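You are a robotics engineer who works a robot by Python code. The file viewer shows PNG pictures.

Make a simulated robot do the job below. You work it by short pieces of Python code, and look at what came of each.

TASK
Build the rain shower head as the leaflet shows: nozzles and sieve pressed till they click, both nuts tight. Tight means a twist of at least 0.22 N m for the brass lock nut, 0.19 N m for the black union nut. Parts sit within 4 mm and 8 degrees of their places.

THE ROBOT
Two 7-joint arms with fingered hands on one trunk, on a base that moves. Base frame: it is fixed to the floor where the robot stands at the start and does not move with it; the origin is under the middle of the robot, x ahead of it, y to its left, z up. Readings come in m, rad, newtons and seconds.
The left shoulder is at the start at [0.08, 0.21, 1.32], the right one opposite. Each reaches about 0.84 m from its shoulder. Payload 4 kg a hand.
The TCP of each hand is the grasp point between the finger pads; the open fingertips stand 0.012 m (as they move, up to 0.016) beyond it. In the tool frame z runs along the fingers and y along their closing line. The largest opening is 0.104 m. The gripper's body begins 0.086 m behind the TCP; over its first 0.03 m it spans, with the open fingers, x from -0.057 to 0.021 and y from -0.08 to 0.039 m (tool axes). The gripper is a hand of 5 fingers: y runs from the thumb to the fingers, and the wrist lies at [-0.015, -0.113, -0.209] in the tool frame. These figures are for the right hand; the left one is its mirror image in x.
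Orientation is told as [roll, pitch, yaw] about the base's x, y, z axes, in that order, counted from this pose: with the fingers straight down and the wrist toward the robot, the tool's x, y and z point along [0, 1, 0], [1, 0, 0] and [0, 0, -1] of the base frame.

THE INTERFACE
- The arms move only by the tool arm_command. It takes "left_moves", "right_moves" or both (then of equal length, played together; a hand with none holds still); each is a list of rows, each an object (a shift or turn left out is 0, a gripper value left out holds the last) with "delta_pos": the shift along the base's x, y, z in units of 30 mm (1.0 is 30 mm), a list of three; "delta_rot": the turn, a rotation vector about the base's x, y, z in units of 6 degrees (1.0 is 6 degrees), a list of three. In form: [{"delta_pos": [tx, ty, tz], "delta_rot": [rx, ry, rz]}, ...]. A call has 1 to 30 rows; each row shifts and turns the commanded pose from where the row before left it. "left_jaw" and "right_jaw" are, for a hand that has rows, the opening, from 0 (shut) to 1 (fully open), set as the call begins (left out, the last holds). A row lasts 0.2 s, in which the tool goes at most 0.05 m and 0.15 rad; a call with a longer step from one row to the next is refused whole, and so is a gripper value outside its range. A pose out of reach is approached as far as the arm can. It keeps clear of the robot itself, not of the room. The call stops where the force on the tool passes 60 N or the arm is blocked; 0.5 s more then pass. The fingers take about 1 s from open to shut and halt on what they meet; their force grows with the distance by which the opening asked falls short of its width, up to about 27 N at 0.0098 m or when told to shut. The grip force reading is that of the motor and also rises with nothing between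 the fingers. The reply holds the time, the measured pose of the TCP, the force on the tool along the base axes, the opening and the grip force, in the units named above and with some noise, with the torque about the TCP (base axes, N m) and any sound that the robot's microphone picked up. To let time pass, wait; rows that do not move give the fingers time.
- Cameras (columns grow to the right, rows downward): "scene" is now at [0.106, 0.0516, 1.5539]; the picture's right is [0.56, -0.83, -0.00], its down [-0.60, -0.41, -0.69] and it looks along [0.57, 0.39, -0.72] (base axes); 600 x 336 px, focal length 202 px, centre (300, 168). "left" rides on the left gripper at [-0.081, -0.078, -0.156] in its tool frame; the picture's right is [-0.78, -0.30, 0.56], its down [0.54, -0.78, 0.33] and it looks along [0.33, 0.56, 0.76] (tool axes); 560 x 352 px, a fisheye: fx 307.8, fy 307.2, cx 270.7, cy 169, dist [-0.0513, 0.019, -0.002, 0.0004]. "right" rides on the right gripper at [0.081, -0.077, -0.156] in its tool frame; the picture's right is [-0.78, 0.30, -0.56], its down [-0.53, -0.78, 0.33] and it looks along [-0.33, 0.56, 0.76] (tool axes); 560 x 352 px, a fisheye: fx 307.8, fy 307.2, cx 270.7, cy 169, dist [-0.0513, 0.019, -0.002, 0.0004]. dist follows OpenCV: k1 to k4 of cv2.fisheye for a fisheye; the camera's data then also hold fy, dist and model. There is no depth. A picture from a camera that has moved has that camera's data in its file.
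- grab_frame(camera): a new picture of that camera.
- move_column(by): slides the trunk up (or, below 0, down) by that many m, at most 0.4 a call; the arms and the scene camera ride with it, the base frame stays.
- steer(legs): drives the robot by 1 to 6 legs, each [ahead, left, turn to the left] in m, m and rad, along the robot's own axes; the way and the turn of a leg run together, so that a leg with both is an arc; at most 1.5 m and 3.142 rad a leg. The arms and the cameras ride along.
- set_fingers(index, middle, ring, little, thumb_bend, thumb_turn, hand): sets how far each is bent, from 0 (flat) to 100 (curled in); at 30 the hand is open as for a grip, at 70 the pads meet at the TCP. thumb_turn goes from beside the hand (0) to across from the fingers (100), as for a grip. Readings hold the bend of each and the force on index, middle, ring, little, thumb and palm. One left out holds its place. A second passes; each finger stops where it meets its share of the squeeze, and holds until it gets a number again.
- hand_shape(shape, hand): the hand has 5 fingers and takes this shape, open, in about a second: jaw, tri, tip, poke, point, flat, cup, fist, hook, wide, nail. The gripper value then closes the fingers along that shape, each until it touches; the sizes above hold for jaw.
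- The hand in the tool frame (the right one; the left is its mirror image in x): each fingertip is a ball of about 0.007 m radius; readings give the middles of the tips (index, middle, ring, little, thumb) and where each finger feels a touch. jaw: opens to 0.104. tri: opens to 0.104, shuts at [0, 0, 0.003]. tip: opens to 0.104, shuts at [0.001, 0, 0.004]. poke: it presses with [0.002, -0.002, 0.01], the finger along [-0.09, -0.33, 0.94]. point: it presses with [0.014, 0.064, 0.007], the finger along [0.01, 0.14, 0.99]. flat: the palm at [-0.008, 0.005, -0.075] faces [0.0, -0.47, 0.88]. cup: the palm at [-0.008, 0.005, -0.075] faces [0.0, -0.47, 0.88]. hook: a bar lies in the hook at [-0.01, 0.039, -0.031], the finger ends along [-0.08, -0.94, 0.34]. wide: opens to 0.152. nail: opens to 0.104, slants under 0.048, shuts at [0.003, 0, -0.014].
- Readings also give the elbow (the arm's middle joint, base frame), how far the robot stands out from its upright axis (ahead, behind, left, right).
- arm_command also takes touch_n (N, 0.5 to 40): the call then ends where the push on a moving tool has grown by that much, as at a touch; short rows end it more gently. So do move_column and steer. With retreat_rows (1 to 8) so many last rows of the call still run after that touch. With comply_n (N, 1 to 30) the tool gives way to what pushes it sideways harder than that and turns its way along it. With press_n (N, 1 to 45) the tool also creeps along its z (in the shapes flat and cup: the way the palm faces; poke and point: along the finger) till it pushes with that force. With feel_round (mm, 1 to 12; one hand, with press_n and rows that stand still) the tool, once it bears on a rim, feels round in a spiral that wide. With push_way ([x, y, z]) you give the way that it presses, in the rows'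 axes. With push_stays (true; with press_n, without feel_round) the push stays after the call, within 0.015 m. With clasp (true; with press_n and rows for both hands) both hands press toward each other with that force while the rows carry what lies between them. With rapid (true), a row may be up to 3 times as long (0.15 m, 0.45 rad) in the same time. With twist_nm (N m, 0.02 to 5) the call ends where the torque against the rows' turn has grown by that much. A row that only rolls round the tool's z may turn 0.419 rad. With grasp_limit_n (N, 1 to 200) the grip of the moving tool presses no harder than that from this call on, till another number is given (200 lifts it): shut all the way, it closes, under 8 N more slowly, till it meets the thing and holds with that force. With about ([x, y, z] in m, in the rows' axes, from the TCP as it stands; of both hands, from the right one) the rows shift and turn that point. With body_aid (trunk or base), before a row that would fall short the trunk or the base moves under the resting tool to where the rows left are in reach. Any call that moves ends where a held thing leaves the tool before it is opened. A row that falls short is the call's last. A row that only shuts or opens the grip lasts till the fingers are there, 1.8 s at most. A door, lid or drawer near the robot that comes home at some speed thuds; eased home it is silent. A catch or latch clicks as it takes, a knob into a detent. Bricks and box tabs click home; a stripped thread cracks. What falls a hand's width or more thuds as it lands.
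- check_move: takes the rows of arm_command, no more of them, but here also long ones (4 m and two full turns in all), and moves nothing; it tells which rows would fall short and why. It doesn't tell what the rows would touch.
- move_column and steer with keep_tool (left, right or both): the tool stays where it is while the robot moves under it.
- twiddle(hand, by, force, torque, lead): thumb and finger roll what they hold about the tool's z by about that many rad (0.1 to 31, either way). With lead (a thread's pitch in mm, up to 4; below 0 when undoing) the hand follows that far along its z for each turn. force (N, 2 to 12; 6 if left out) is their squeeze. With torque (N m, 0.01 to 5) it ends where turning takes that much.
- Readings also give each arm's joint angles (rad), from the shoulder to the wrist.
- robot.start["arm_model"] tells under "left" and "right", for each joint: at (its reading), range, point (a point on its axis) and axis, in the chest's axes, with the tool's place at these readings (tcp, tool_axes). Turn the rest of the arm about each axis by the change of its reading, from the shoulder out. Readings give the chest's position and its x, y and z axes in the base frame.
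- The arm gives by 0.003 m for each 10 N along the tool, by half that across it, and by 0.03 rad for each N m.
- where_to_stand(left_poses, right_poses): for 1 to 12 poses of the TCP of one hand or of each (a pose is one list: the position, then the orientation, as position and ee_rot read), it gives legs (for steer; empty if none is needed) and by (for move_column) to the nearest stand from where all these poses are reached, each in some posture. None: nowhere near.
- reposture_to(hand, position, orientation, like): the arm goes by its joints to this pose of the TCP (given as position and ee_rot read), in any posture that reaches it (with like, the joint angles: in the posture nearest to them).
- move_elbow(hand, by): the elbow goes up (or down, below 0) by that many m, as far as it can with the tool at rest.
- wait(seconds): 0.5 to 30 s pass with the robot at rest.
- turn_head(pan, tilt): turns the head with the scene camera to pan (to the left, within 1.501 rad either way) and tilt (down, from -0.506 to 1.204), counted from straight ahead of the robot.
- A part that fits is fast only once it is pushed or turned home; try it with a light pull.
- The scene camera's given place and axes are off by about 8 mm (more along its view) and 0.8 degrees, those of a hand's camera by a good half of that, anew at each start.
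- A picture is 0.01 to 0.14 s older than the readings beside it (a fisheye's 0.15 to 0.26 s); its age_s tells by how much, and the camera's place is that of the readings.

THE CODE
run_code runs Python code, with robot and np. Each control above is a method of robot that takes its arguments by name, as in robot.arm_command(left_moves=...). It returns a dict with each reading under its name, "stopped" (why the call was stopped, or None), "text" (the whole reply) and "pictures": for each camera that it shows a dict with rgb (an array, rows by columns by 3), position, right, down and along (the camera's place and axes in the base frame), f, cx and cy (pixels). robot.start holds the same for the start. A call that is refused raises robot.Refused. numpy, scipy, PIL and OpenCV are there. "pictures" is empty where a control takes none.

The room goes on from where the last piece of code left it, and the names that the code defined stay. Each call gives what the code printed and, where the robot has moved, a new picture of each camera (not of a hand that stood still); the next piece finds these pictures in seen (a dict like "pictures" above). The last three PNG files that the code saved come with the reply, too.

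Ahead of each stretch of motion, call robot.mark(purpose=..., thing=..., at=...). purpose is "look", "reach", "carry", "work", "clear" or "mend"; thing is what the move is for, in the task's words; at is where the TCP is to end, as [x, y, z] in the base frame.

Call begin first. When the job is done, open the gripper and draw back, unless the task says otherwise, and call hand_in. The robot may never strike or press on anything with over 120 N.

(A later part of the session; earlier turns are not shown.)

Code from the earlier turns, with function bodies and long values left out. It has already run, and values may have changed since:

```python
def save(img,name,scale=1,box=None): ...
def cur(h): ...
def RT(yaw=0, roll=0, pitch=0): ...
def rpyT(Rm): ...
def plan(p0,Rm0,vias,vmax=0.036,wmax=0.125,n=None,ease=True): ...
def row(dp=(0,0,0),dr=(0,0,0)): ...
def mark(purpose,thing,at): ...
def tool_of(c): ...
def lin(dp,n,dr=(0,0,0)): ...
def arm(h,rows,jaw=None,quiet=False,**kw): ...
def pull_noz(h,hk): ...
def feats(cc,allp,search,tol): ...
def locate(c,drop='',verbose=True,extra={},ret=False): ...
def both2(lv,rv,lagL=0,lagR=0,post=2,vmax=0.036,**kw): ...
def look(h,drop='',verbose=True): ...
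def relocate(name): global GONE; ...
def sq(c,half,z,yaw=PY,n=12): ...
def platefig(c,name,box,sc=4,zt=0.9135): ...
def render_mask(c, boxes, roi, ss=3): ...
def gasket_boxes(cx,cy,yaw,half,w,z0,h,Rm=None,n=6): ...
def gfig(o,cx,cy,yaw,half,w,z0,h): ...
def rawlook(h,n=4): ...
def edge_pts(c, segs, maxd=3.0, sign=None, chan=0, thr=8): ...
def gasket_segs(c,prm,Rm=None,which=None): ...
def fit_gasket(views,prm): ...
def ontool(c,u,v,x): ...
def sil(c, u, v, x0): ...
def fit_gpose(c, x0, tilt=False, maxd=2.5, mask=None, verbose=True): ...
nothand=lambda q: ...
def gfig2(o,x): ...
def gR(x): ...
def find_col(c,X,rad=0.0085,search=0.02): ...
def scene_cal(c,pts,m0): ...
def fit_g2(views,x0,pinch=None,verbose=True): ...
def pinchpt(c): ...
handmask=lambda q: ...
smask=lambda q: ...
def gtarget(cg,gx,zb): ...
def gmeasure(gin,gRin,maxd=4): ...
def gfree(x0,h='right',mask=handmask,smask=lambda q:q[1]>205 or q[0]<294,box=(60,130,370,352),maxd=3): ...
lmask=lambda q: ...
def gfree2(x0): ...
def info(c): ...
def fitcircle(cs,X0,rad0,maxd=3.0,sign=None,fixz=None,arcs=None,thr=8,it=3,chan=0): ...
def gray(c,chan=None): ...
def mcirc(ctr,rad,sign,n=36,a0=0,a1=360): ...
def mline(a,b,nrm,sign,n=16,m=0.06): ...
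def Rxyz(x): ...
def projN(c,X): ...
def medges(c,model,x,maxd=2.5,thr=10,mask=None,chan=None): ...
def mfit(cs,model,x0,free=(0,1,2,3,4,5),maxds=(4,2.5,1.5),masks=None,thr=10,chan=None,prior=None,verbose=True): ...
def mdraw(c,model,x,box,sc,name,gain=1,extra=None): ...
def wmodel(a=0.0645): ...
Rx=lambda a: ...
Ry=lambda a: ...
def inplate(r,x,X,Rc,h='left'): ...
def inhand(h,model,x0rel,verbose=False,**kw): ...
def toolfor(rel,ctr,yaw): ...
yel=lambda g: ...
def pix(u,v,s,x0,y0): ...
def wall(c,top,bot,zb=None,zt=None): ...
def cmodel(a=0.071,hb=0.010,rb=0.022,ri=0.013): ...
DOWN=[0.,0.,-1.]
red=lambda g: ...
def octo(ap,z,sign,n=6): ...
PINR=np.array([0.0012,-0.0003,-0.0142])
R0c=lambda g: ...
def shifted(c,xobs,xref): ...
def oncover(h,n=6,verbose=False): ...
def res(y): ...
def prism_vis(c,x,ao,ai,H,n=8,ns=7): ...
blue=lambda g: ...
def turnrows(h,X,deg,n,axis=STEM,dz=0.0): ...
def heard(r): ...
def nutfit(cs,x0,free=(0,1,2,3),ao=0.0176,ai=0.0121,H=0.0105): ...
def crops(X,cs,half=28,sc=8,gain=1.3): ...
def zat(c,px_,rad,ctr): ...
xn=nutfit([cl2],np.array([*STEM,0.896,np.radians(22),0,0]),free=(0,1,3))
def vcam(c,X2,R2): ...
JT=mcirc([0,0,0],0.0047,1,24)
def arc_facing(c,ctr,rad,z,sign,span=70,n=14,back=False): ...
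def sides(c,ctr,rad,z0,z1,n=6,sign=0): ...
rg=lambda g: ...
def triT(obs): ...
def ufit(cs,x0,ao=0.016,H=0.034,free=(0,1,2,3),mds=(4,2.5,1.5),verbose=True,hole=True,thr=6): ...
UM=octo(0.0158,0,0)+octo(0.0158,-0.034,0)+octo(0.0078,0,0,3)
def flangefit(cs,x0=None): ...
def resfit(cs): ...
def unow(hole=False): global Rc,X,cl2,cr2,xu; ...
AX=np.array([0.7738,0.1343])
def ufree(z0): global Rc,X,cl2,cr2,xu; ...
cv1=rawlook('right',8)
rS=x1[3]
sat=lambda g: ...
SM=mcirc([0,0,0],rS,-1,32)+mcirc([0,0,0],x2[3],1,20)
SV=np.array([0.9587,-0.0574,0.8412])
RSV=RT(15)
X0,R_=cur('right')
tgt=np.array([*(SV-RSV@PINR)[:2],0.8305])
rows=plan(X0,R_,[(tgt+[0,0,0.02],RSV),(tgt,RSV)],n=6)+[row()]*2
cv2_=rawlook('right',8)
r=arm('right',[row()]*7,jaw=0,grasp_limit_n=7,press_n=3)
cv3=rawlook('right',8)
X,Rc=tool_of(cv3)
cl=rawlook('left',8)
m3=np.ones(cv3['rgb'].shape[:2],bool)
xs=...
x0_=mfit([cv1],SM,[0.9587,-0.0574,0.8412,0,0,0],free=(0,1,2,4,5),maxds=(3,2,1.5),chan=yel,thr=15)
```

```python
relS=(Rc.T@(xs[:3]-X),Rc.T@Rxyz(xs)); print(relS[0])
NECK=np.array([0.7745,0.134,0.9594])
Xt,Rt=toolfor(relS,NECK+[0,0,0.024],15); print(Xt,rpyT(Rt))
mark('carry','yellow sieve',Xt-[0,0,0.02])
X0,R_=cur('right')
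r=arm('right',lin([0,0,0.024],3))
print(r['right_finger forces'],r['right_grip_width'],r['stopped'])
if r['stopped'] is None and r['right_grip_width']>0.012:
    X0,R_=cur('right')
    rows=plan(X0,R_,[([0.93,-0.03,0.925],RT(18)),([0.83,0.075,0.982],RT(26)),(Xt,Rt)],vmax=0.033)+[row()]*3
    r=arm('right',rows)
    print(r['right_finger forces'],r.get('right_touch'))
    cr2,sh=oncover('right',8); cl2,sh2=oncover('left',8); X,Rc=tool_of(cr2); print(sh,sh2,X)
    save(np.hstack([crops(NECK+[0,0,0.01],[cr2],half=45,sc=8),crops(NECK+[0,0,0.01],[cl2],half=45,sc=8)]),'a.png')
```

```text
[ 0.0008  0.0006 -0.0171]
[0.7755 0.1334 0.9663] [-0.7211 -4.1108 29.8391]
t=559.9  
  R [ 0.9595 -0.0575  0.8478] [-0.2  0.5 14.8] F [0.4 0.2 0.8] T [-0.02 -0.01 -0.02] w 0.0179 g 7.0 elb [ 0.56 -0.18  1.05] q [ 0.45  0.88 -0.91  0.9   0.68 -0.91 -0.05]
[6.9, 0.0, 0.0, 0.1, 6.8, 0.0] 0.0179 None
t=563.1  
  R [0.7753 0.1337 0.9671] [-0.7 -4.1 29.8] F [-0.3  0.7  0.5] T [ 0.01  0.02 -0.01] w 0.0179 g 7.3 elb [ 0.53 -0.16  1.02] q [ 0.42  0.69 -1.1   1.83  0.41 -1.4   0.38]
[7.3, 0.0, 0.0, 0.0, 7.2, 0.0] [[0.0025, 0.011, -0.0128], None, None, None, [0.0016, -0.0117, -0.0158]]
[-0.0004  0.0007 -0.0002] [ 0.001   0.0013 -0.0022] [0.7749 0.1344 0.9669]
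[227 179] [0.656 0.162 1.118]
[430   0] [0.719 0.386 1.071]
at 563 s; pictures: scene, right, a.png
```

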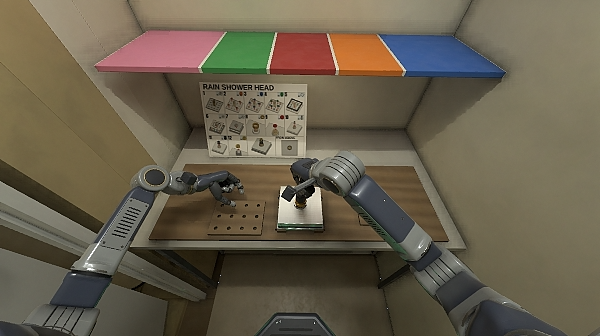

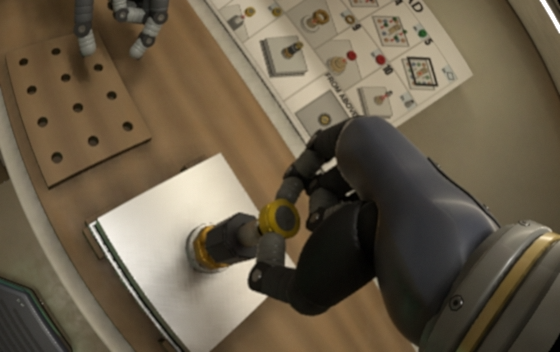

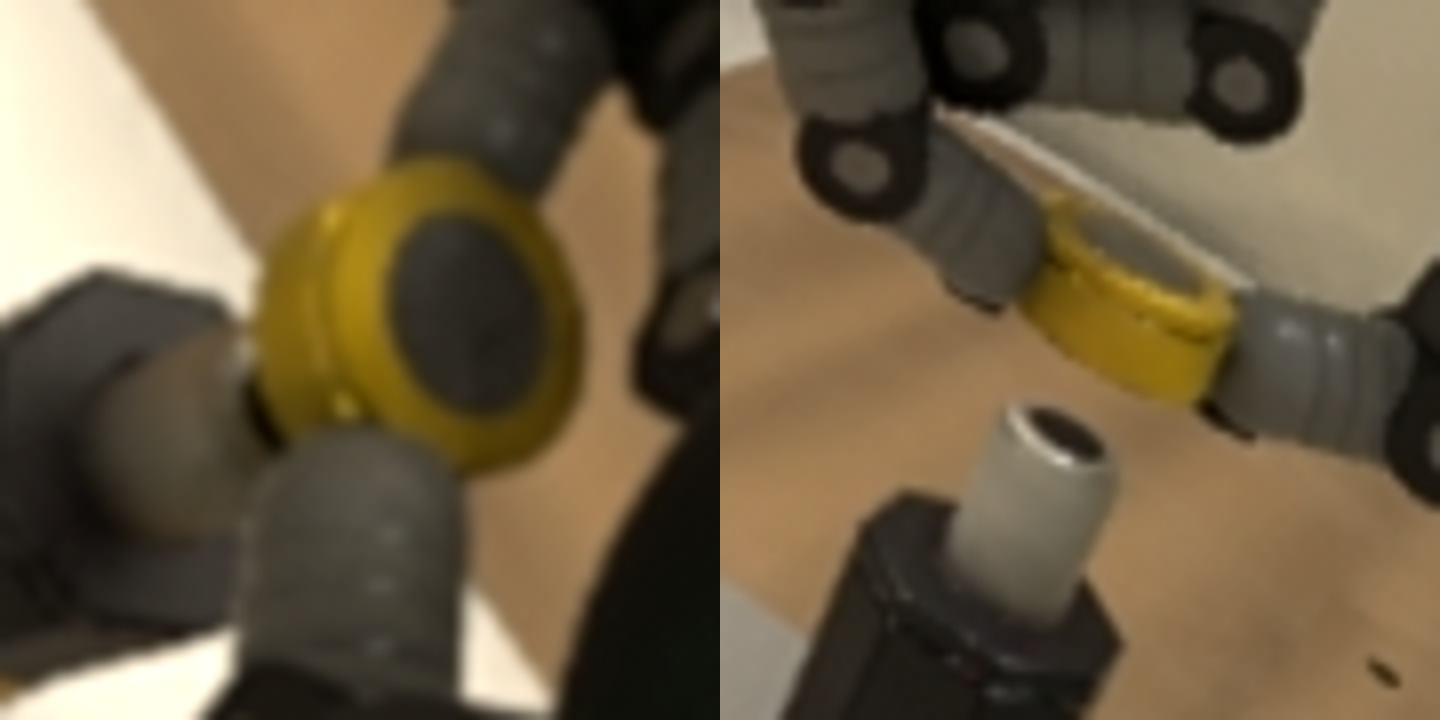

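```python
def sfit(zguess=None,draw=True):
    global xs,xn,X,Rc
    X,Rc=tool_of(cr2)
    x0=np.array([*(X+Rc@relS[0]),0,0,0])
    if zguess is not None: x0[2]=zguess
    mR=np.ones(cr2['rgb'].shape[:2],bool); mR[231:,255:286]=False; mR[:208,284:300]=False
    moR=mcirc([0,0,0],0.0078,1,28)+arc_facing(cr2,x0,0.0121,-0.001,-1,span=95,n=20,back=True)+arc_facing(cr2,x0,0.0122,-0.0098,-1,span=60,n=14)
    moL=arc_facing(cl2,x0,0.0122,-0.0098,-1,span=70,n=18)+mcirc([0,0,0],0.0078,1,20)+sides(cl2,x0,0.0122,-0.003,-0.009,4,-1)
    xs=mfit([cr2,cl2],{0:moR,1:moL},x0,free=(0,1,2,4,5),maxds=(3,2,1.5),chan=yel,thr=8,masks=[mR,None])
    print('axis',Rxyz(xs)[:,2].round(3),'mouth',(xs[:3]-0.0098*Rxyz(xs)[:,2]).round(4))
    if draw:
        mdraw(cr2,moR,xs,(225,180,315,270),9,'a.png',gain=1.5,extra=[(JT,np.array([*NECK,0,0,0]),(255,0,0))])
        mdraw(cl2,moL,xs,(440,15,520,95),10,'b.png',gain=1.5,extra=[(JT+sides(cl2,NECK,0.007,-0.002,-0.015,6),np.array([*NECK,0,0,0]),(255,0,0))])
sfit()
xn=mfit([cl2],JT+sides(cl2,NECK,0.007,-0.002,-0.012,6),[*NECK,0,0,0],free=(0,2),maxds=(2.5,1.5),thr=6)
```

```text
mfit n 65 med 0.17 [0.7734 0.135  0.9844] [ 0.    2.7  -0.23]
axis [-0.004 -0.047  0.999] mouth [0.7735 0.1355 0.9746]
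mfit n 31 med 0.16 [0.7733 0.134  0.9607] [0. 0. 0.]
at 563 s; pictures: a.png, b.png
```

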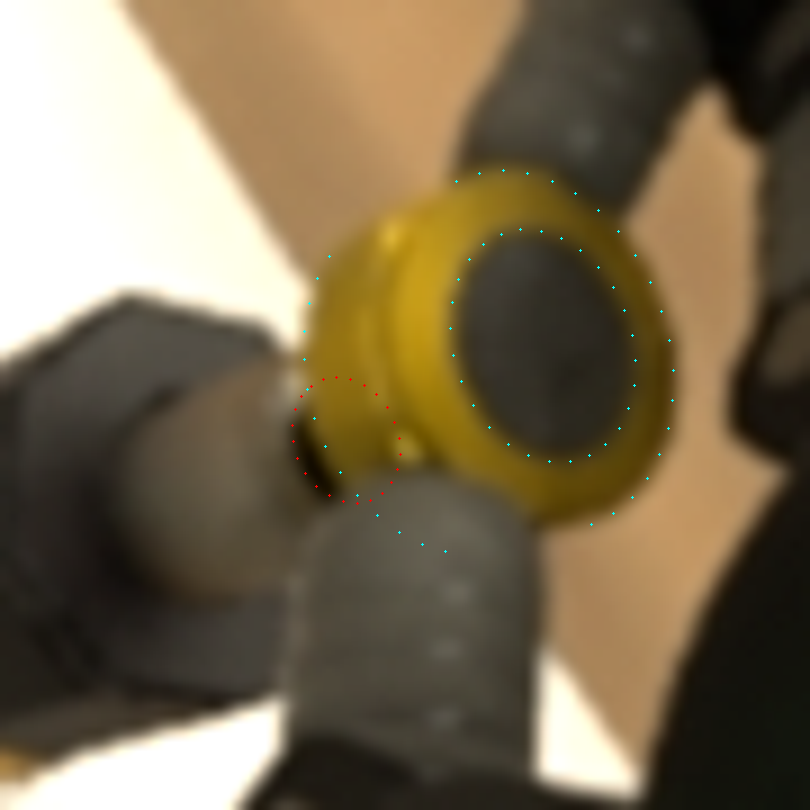

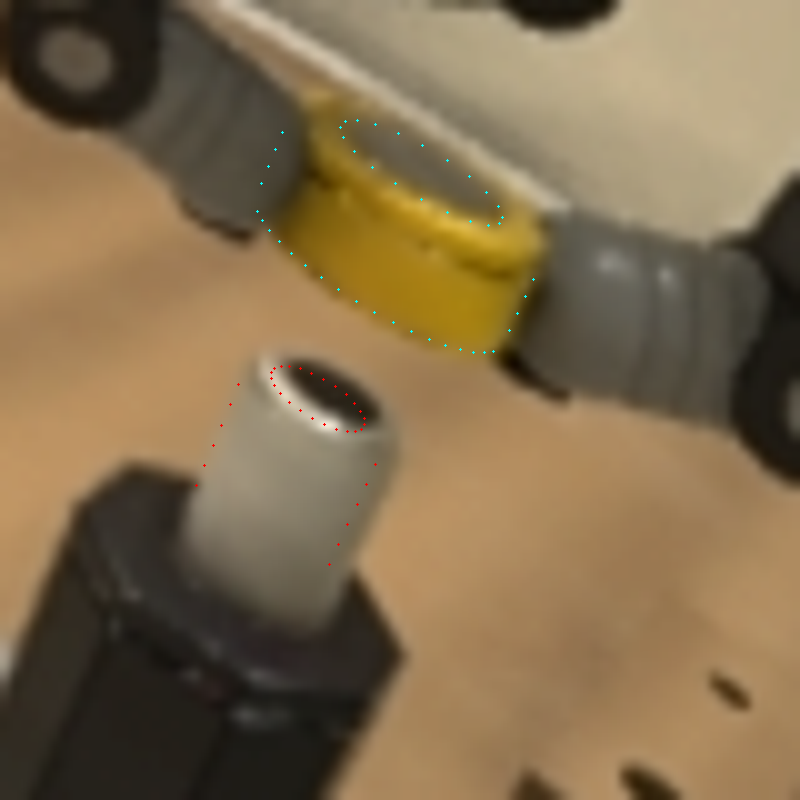

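```python
mR=np.zeros(cr2['rgb'].shape[:2],bool); mR[205:250,232:260]=True; mR[236:,257:]=False
moRn=JT+sides(cr2,NECK,0.0072,-0.002,-0.018,10)+arc_facing(cr2,NECK,0.0072,-0.0205,0,span=80,n=12)
moLn=JT+sides(cl2,NECK,0.0072,-0.002,-0.014,8)+arc_facing(cl2,NECK,0.0072,-0.0205,0,span=70,n=10)
xn=mfit([cr2,cl2],{0:moRn,1:moLn},[0.7735,0.1343,0.9602,0,0,0],free=(0,1,2),maxds=(2,1.5),thr=4,masks=[mR,None])
xu=ufit([cr2,cl2],[*AX,0.9395,np.radians(4),0,0],0.0158,0.034,free=(0,1,2,3),hole=False,verbose=True,mds=(3,1.5))
mdraw(cr2,moRn,xn,(205,190,295,280),9,'a.png',gain=1.8,extra=[(UM,xu,(255,0,0))])
mdraw(cl2,moLn,xn,(430,35,510,115),10,'b.png',gain=1.5,extra=[(UM,xu,(255,0,0))])
```

```text
mfit n 67 med 0.35 [0.7733 0.1345 0.9611] [0. 0. 0.]
mfit n 116 med 0.13 [0.7739 0.1344 0.9396] [4.19 0.   0.  ]
at 563 s; pictures: a.png, b.png
```

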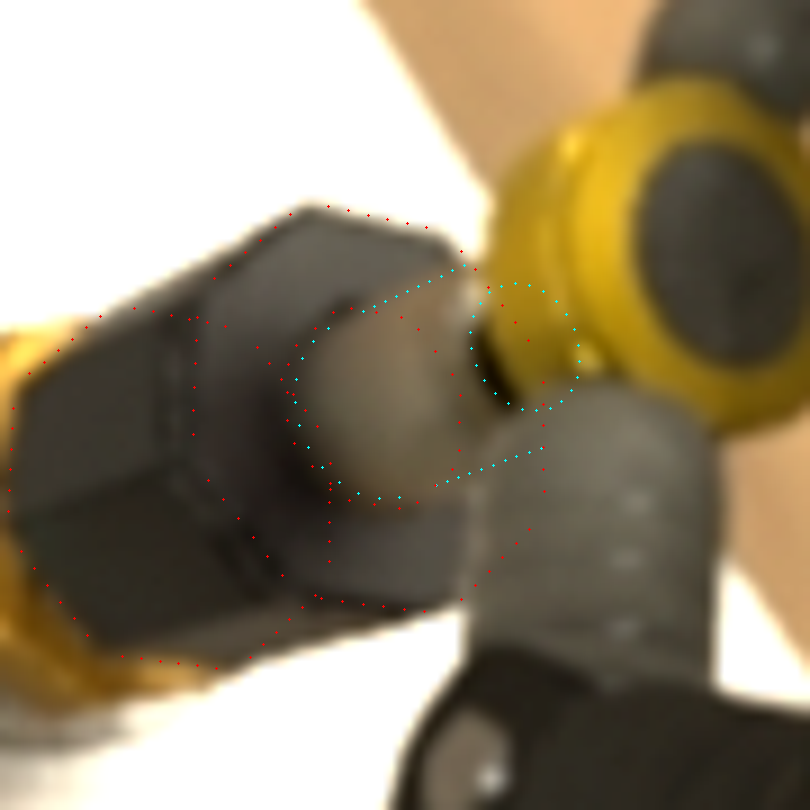

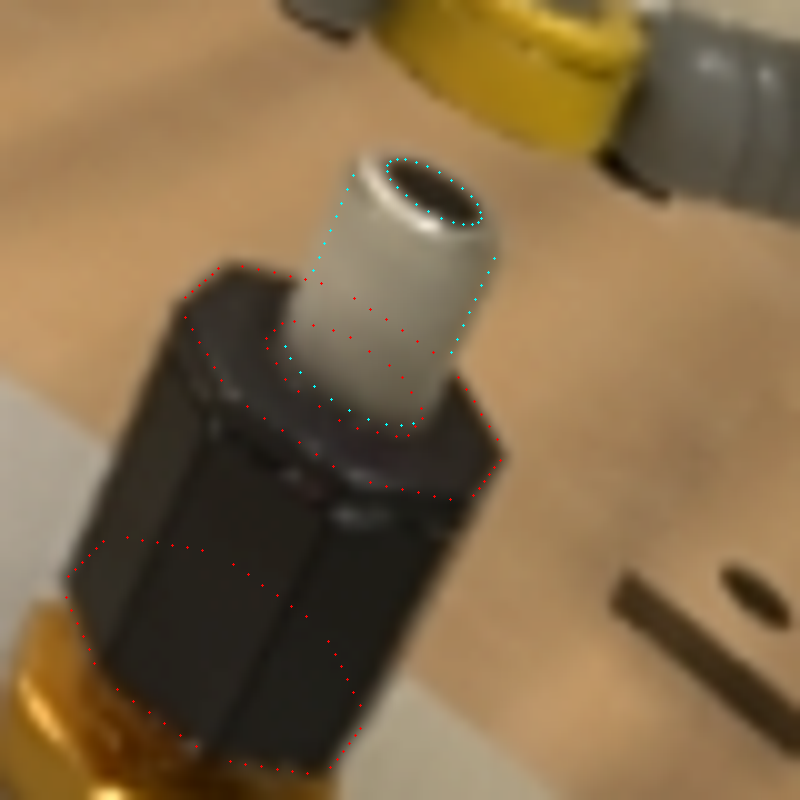

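```python
NECK=np.array([0.7735,0.1345,0.9608])
relS=(Rc.T@(xs[:3]-X),Rc.T@Rxyz(xs))
Rn=Rx(-2.4)@Rc
Xn=NECK+[0,0,0.0098+0.0028]-Rn@relS[0]
print(Xn-X)
rows=plan(X,Rc,[(Xn,Rn)],n=4)+[row()]*2
r=arm('right',rows,touch_n=3)
cr2,sh=oncover('right',8); cl2,sh2=oncover('left',8); print(sh,sh2); sfit()
```

```text
[ 0.0001 -0.0013 -0.011 ]
t=564.6  
  R [0.7753 0.1326 0.9569] [-2.8 -3.2 29.8] F [ 0.4  0.4 -0.8] T [-0.01 -0.02  0.02] w 0.0179 g 7.2 elb [ 0.53 -0.16  1.02] q [ 0.42  0.69 -1.14  1.81  0.38 -1.39  0.38]
[-0.0006 -0.0006 -0.0018] [ 0.0007  0.0014 -0.002 ]
mfit n 73 med 0.24 [0.7731 0.1334 0.9727] [ 0.   -0.58 -0.33]
axis [-0.006  0.01   1.   ] mouth [0.7731 0.1333 0.9629]
at 565 s; pictures: scene, right, a.png, b.png
```

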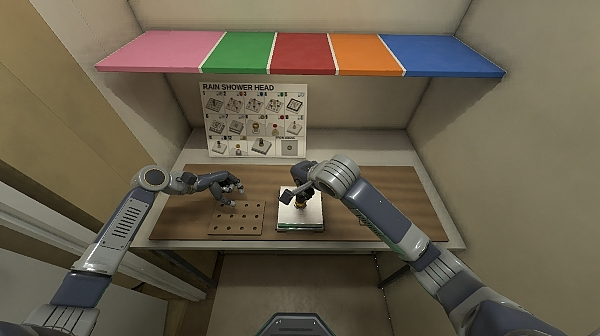

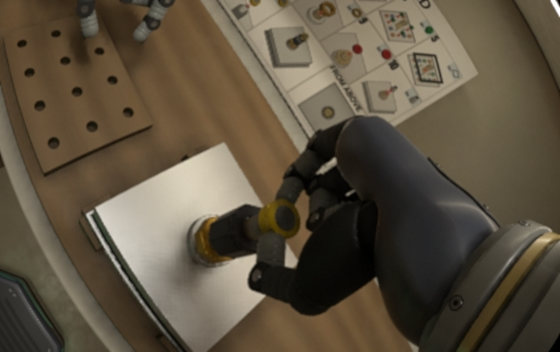

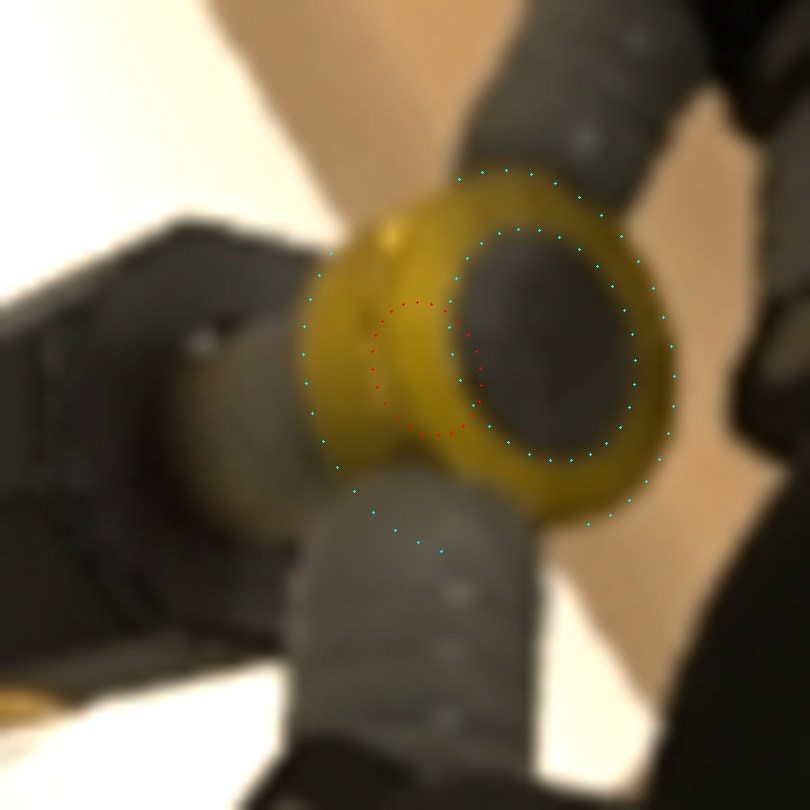

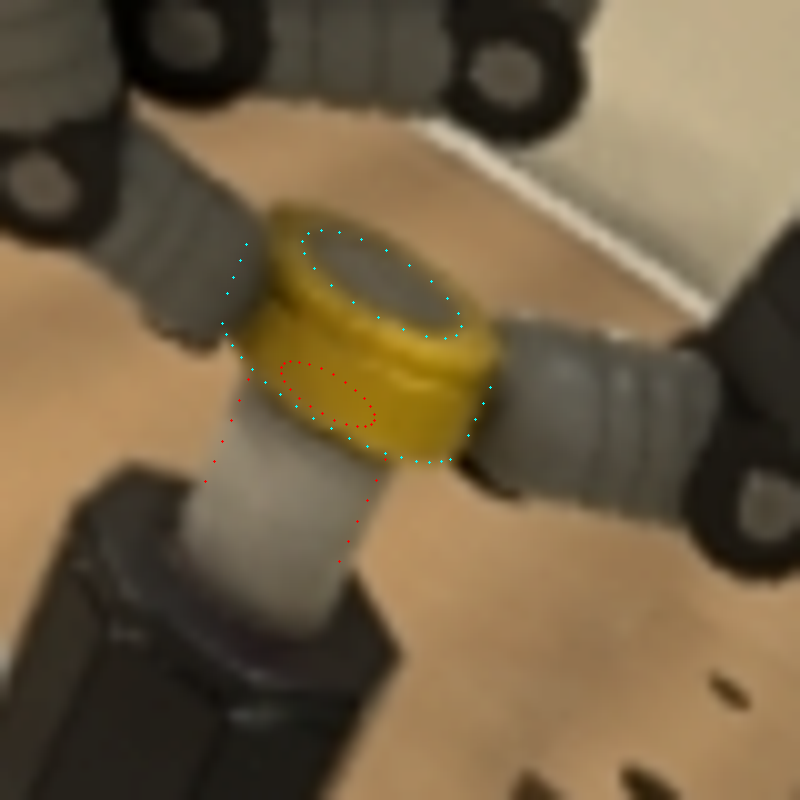

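```python
mark('work','yellow sieve',[0.7755,0.1335,0.947])
r=arm('right',[row((0.0003,0.0009,0))]+[row()]*4,press_n=5,push_way=DOWN)
print(heard(r),r['right_finger forces'],r.get('right_touch'),r.get('right_mean force'))
cr2,sh=oncover('right',8); cl2,sh2=oncover('left',8); print(sh,sh2); sfit()
```

```text
t=565.9  
  R [0.7758 0.1324 0.9458] [-2.8 -3.3 29.8] F [-0.4 -0.5  1.1] T [-0.02 -0.05 -0.02] w 0.0179 g 7.0 elb [ 0.52 -0.16  1.01] q [ 0.43  0.67 -1.16  1.8   0.36 -1.37  0.38]
[] [7.6, 0.0, 0.0, 0.1, 7.2, 0.1] [[0.0021, 0.0107, -0.013], None, None, None, [0.0016, -0.0114, -0.0157]] [0.14, -0.4, 0.5]
[-0.001   0.0009  0.0016] [ 0.0009  0.0014 -0.0022]
mfit n 74 med 0.17 [0.7734 0.1346 0.9645] [ 0.   -0.71 -0.53]
axis [-0.009  0.012  1.   ] mouth [0.7735 0.1345 0.9547]
at 566 s; pictures: scene, right, a.png, b.png
```

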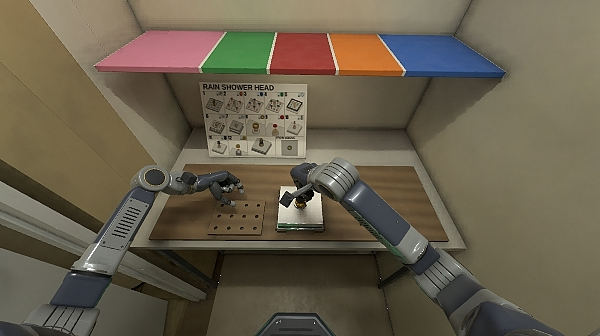

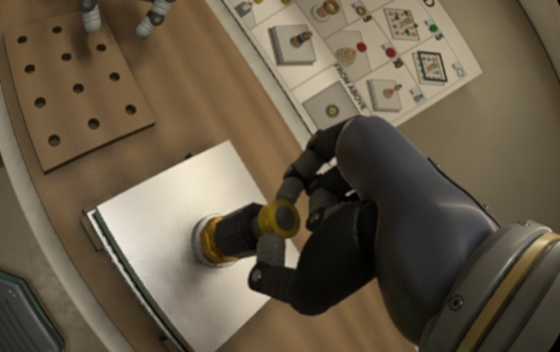

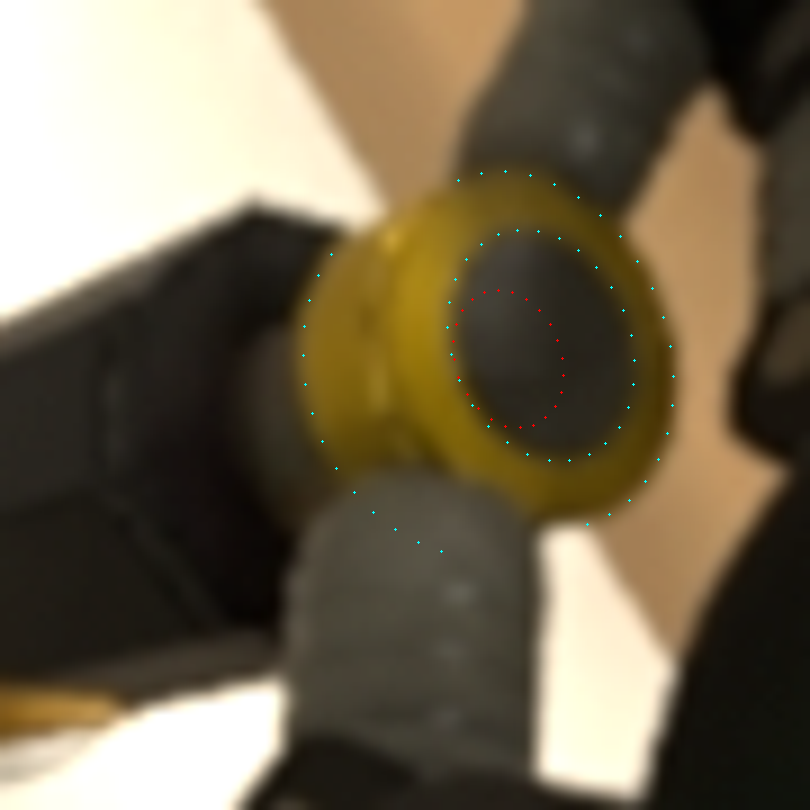

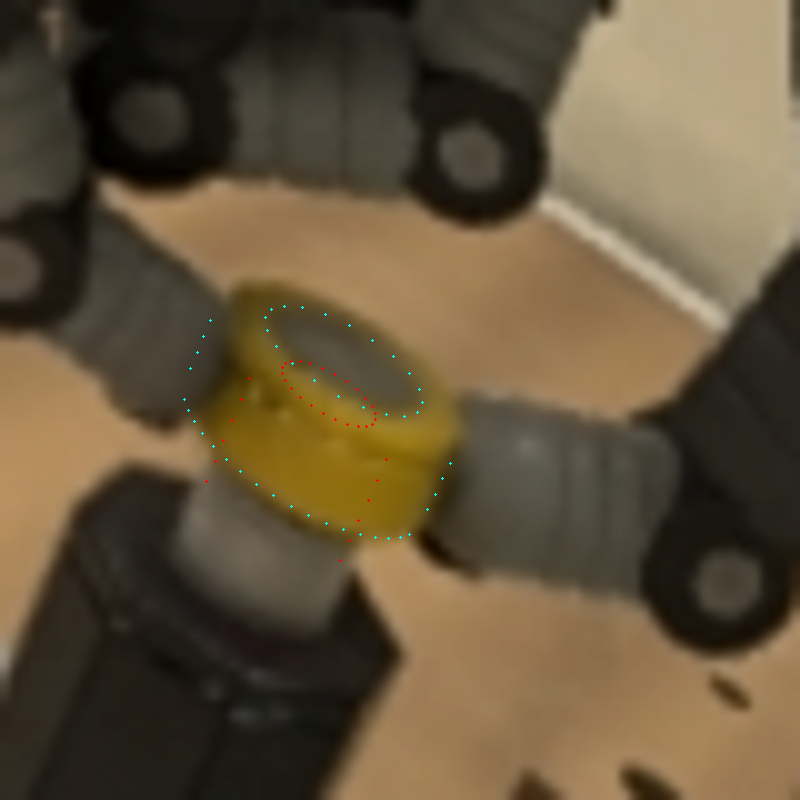

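```python
r=arm('right',[row()]*7,jaw=0,grasp_limit_n=13,press_n=16,push_way=DOWN)
print(heard(r),r['right_finger forces'],r.get('right_touch'),r.get('right_mean force'))
cr2,sh=oncover('right',8); cl2,sh2=oncover('left',8); print(sh,sh2); sfit(0.963)
```

```text
t=567.7  ['heard: snap']
  R [0.7756 0.1336 0.9394] [-2.6 -3.8 29.8] F [-0.3 -1.1 14.4] T [ 0.01  0.09 -0.06] w 0.0186 g 13.5 elb [ 0.52 -0.16  1.01] q [ 0.44  0.65 -1.16  1.78  0.34 -1.34  0.37]
['heard: snap'] [16.3, 0.0, 0.0, 0.1, 17.3, 0.0] [[0.0025, 0.0102, -0.0158], None, None, None, [0.0026, -0.0124, -0.0145]] [-0.06, -0.9, 11.09]
[ 0.0004 -0.0005  0.0006] [ 0.0005 -0.     -0.0005]
mfit n 64 med 0.23 [0.7736 0.1342 0.9628] [ 0.   -0.8  -0.62]
axis [-0.011  0.014  1.   ] mouth [0.7737 0.1341 0.953 ]
at 568 s; pictures: scene, right, a.png, b.png
```

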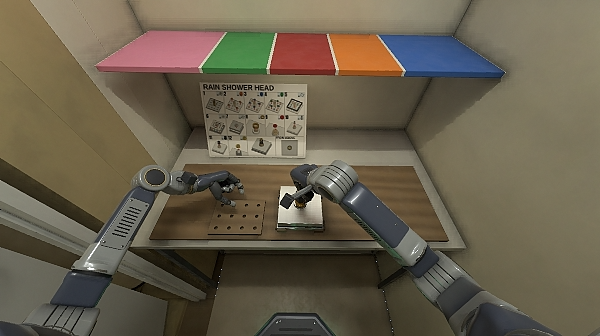

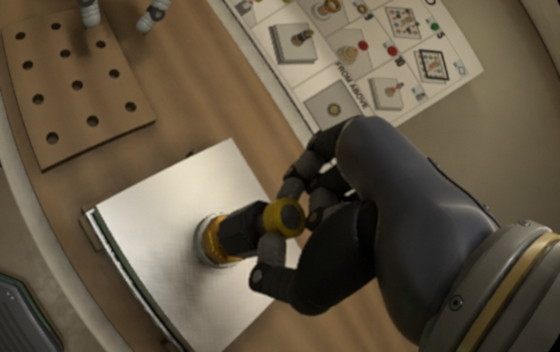

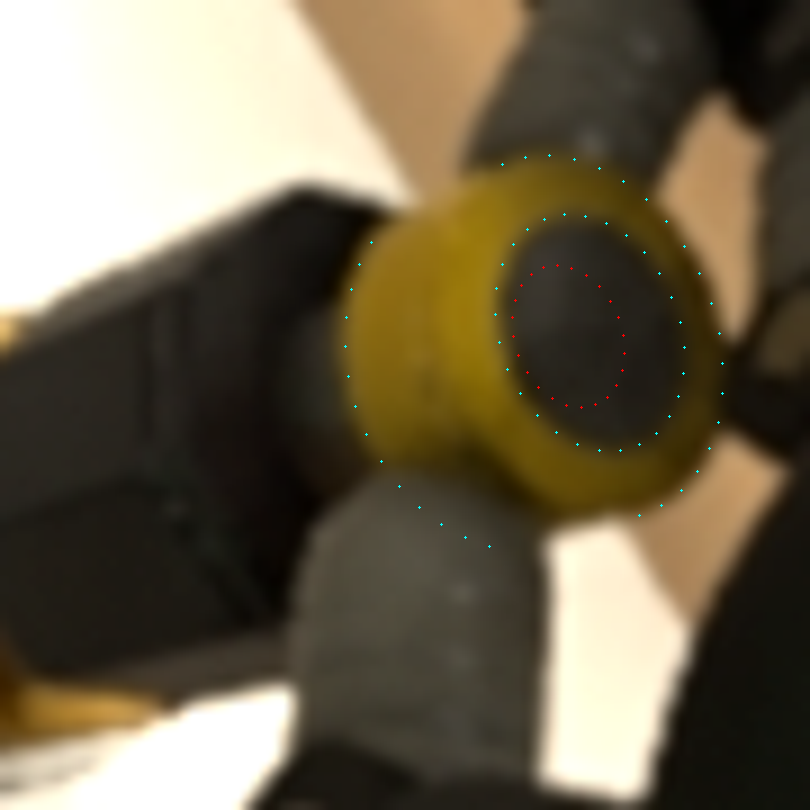

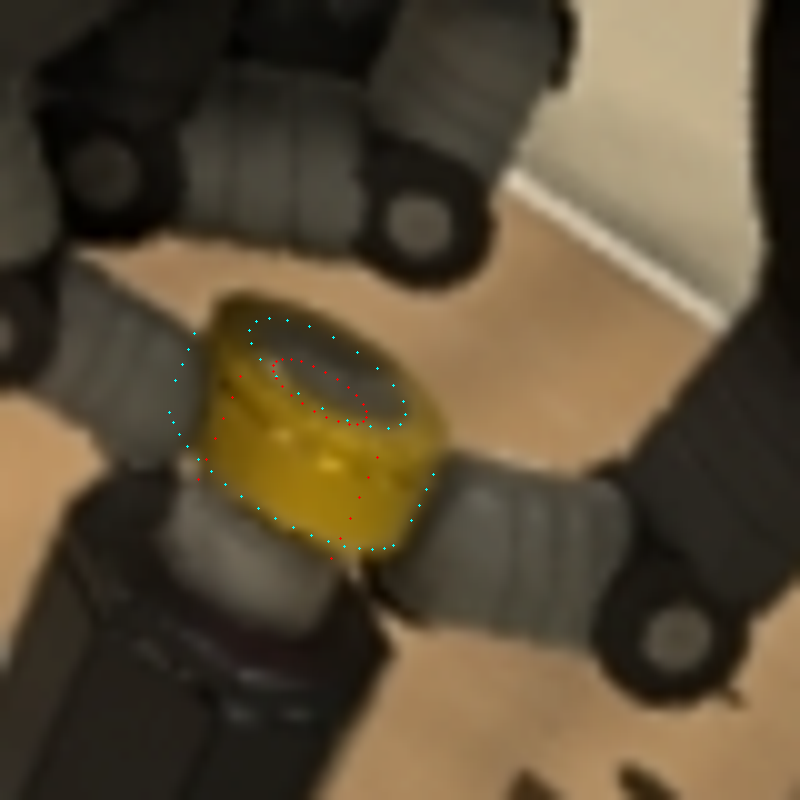

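```python
r=arm('right',lin([0,0,0.0068],3)+[row()]*3)
print(heard(r),r['right_finger forces'],r.get('right_mean force'))
cr2,sh=oncover('right',8); cl2,sh2=oncover('left',8); print(sh,sh2); sfit(0.963)
```

```text
t=569.0  
  R [0.7758 0.1327 0.9421] [-2.8 -3.6 29.9] F [ 1.1 -1.   4.5] T [-0.    0.04  0.01] w 0.0177 g 12.9 elb [ 0.52 -0.16  1.01] q [ 0.44  0.65 -1.16  1.79  0.35 -1.35  0.37]
[] [13.3, 0.0, 0.0, 0.0, 12.9, 0.0] [0.44, -0.32, 4.57]
[-0.0009  0.     -0.0009] [ 0.0006  0.     -0.0006]
mfit n 69 med 0.24 [0.7728 0.1345 0.9629] [ 0.   -0.89 -1.78]
axis [-0.031  0.016  0.999] mouth [0.7731 0.1343 0.9531]
at 569 s; pictures: scene, a.png, b.png
```

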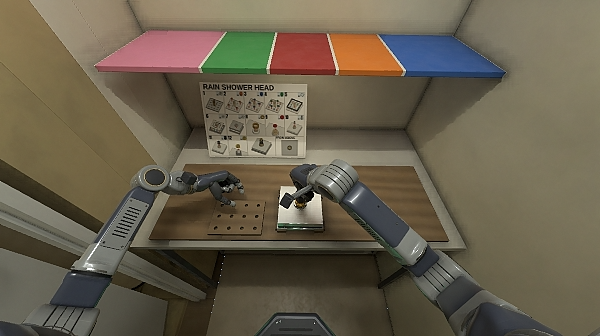

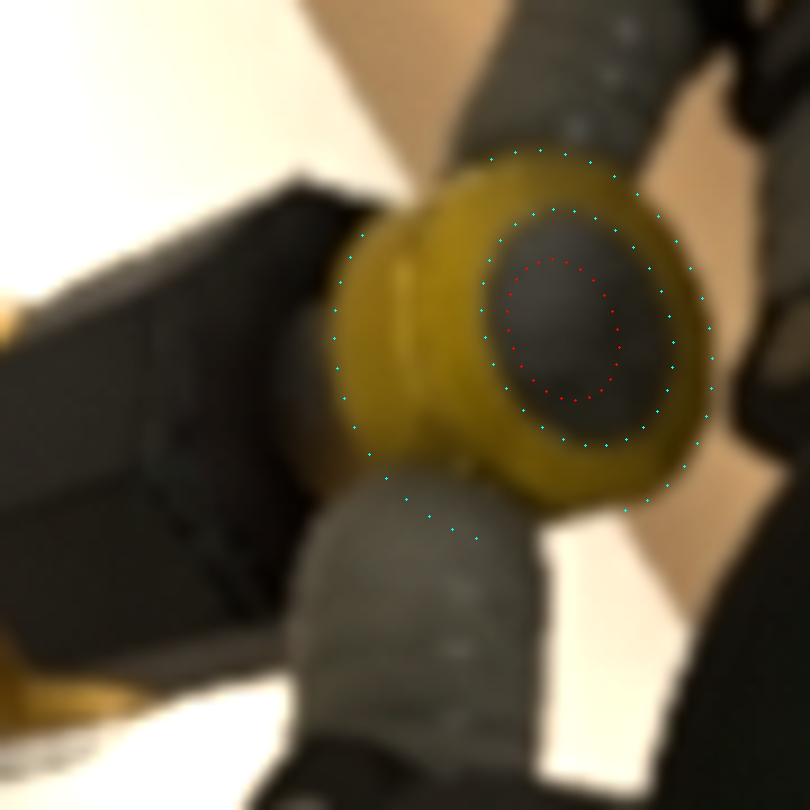

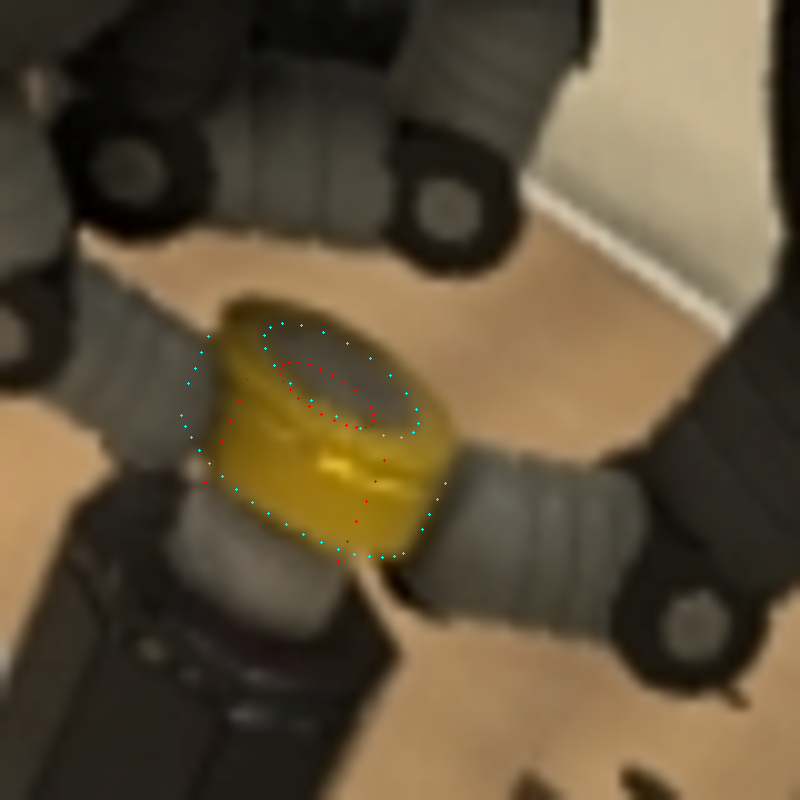

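```python
r=arm('right',lin([0,0,0.0046],2)+[row()]*3)
print(heard(r),r['right_finger forces'],r.get('right_mean force'))
cr2,sh=oncover('right',8); cl2,sh2=oncover('left',8); print(sh,sh2); sfit(0.963)
```

```text
t=570.2  
  R [0.7765 0.1315 0.9439] [-2.9 -3.1 29.8] F [ 1.3  0.1 -1.4] T [ 0.03 -0.01 -0.02] w 0.017 g 12.5 elb [ 0.52 -0.16  1.01] q [ 0.43  0.66 -1.15  1.79  0.35 -1.36  0.37]
[] [11.5, 0.0, 0.1, 0.1, 10.7, 0.0] [0.41, 0.43, -1.31]
[-0.0013  0.001  -0.0006] [ 0.0002  0.0004 -0.0025]
mfit n 72 med 0.28 [0.7728 0.1345 0.9633] [ 0.    0.03 -0.69]
axis [-0.012 -0.     1.   ] mouth [0.7729 0.1345 0.9535]
at 570 s; pictures: scene, a.png, b.png
```

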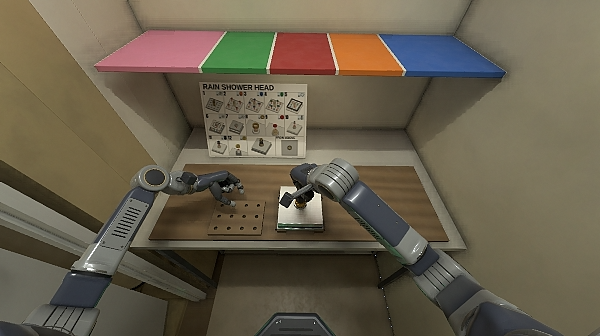

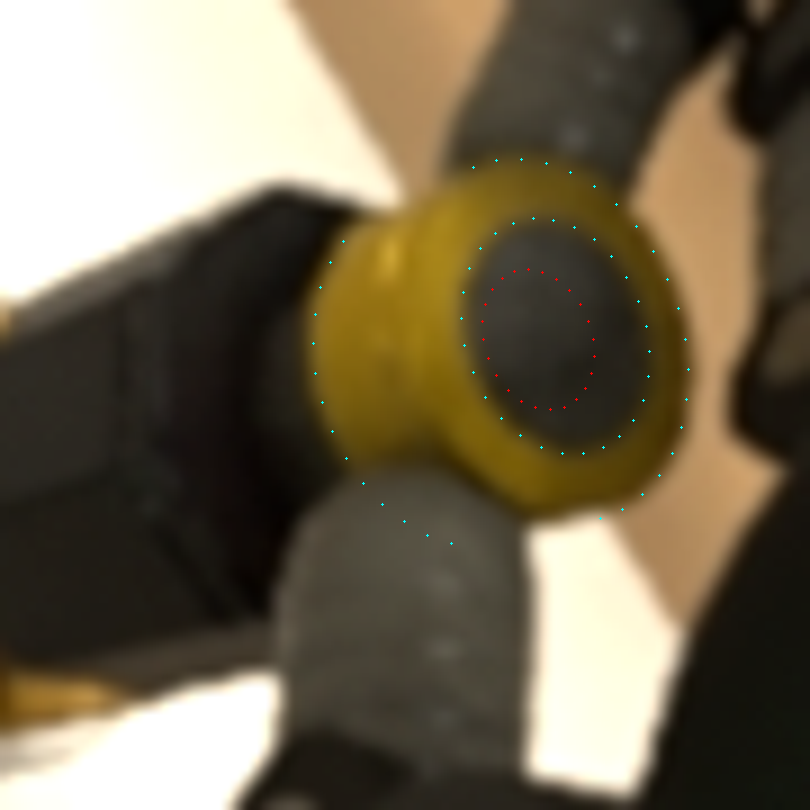

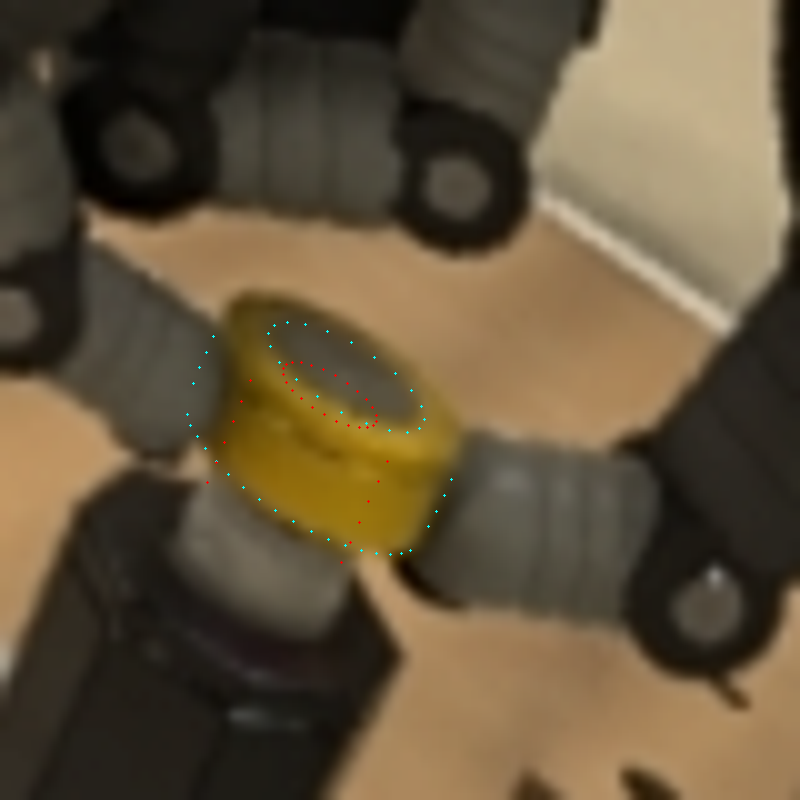

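```python
X0,R_=cur('right')
mark('clear','yellow sieve',[0.74,-0.02,1.02])
r=arm('right',[row(),row((0,0,0.001)),row((0,0,0.004)),row((0,0,0.012)),row((0,0,0.022)),row((0,-0.004,0.016))],jaw=0.44,grasp_limit_n=200)
print(heard(r))
cr2,sh=oncover('right',8); cl2,sh2=oncover('left',8); print(sh,sh2); sfit(0.963,draw=False)
xu=ufit([cr2,cl2],[*AX,0.9395,np.radians(4),0,0],0.0158,0.034,free=(0,1,2,3),hole=False,verbose=True,mds=(3,1.5))
save(np.clip(cl2['rgb']*1.3,0,255).astype(np.uint8),'a.png',5,(300,0,560,220))
save(np.clip(cr2['rgb']*1.2,0,255).astype(np.uint8),'b.png',4,(60,120,330,352))
```

```text
t=572.7  
  R [0.7754 0.1281 1.0005] [-2.6 -3.1 30.1] F [ 0.  -0.7  0.3] T [-0.01  0.01  0.  ] w 0.0459 g 0.1 elb [ 0.55 -0.16  1.03] q [ 0.36  0.79 -1.04  1.84  0.46 -1.52  0.4 ]
[]
[ 0.0005  0.0025 -0.0065] [ 0.0003  0.0005 -0.0026]
mfit n 108 med 0.21 [0.7737 0.1341 0.9629] [ 0.    0.37 -0.1 ]
axis [-0.002 -0.007  1.   ] mouth [0.7737 0.1341 0.9531]
mfit n 127 med 0.11 [0.7739 0.1343 0.9395] [3.84 0.   0.  ]
at 573 s; pictures: scene, right, a.png, b.png
```

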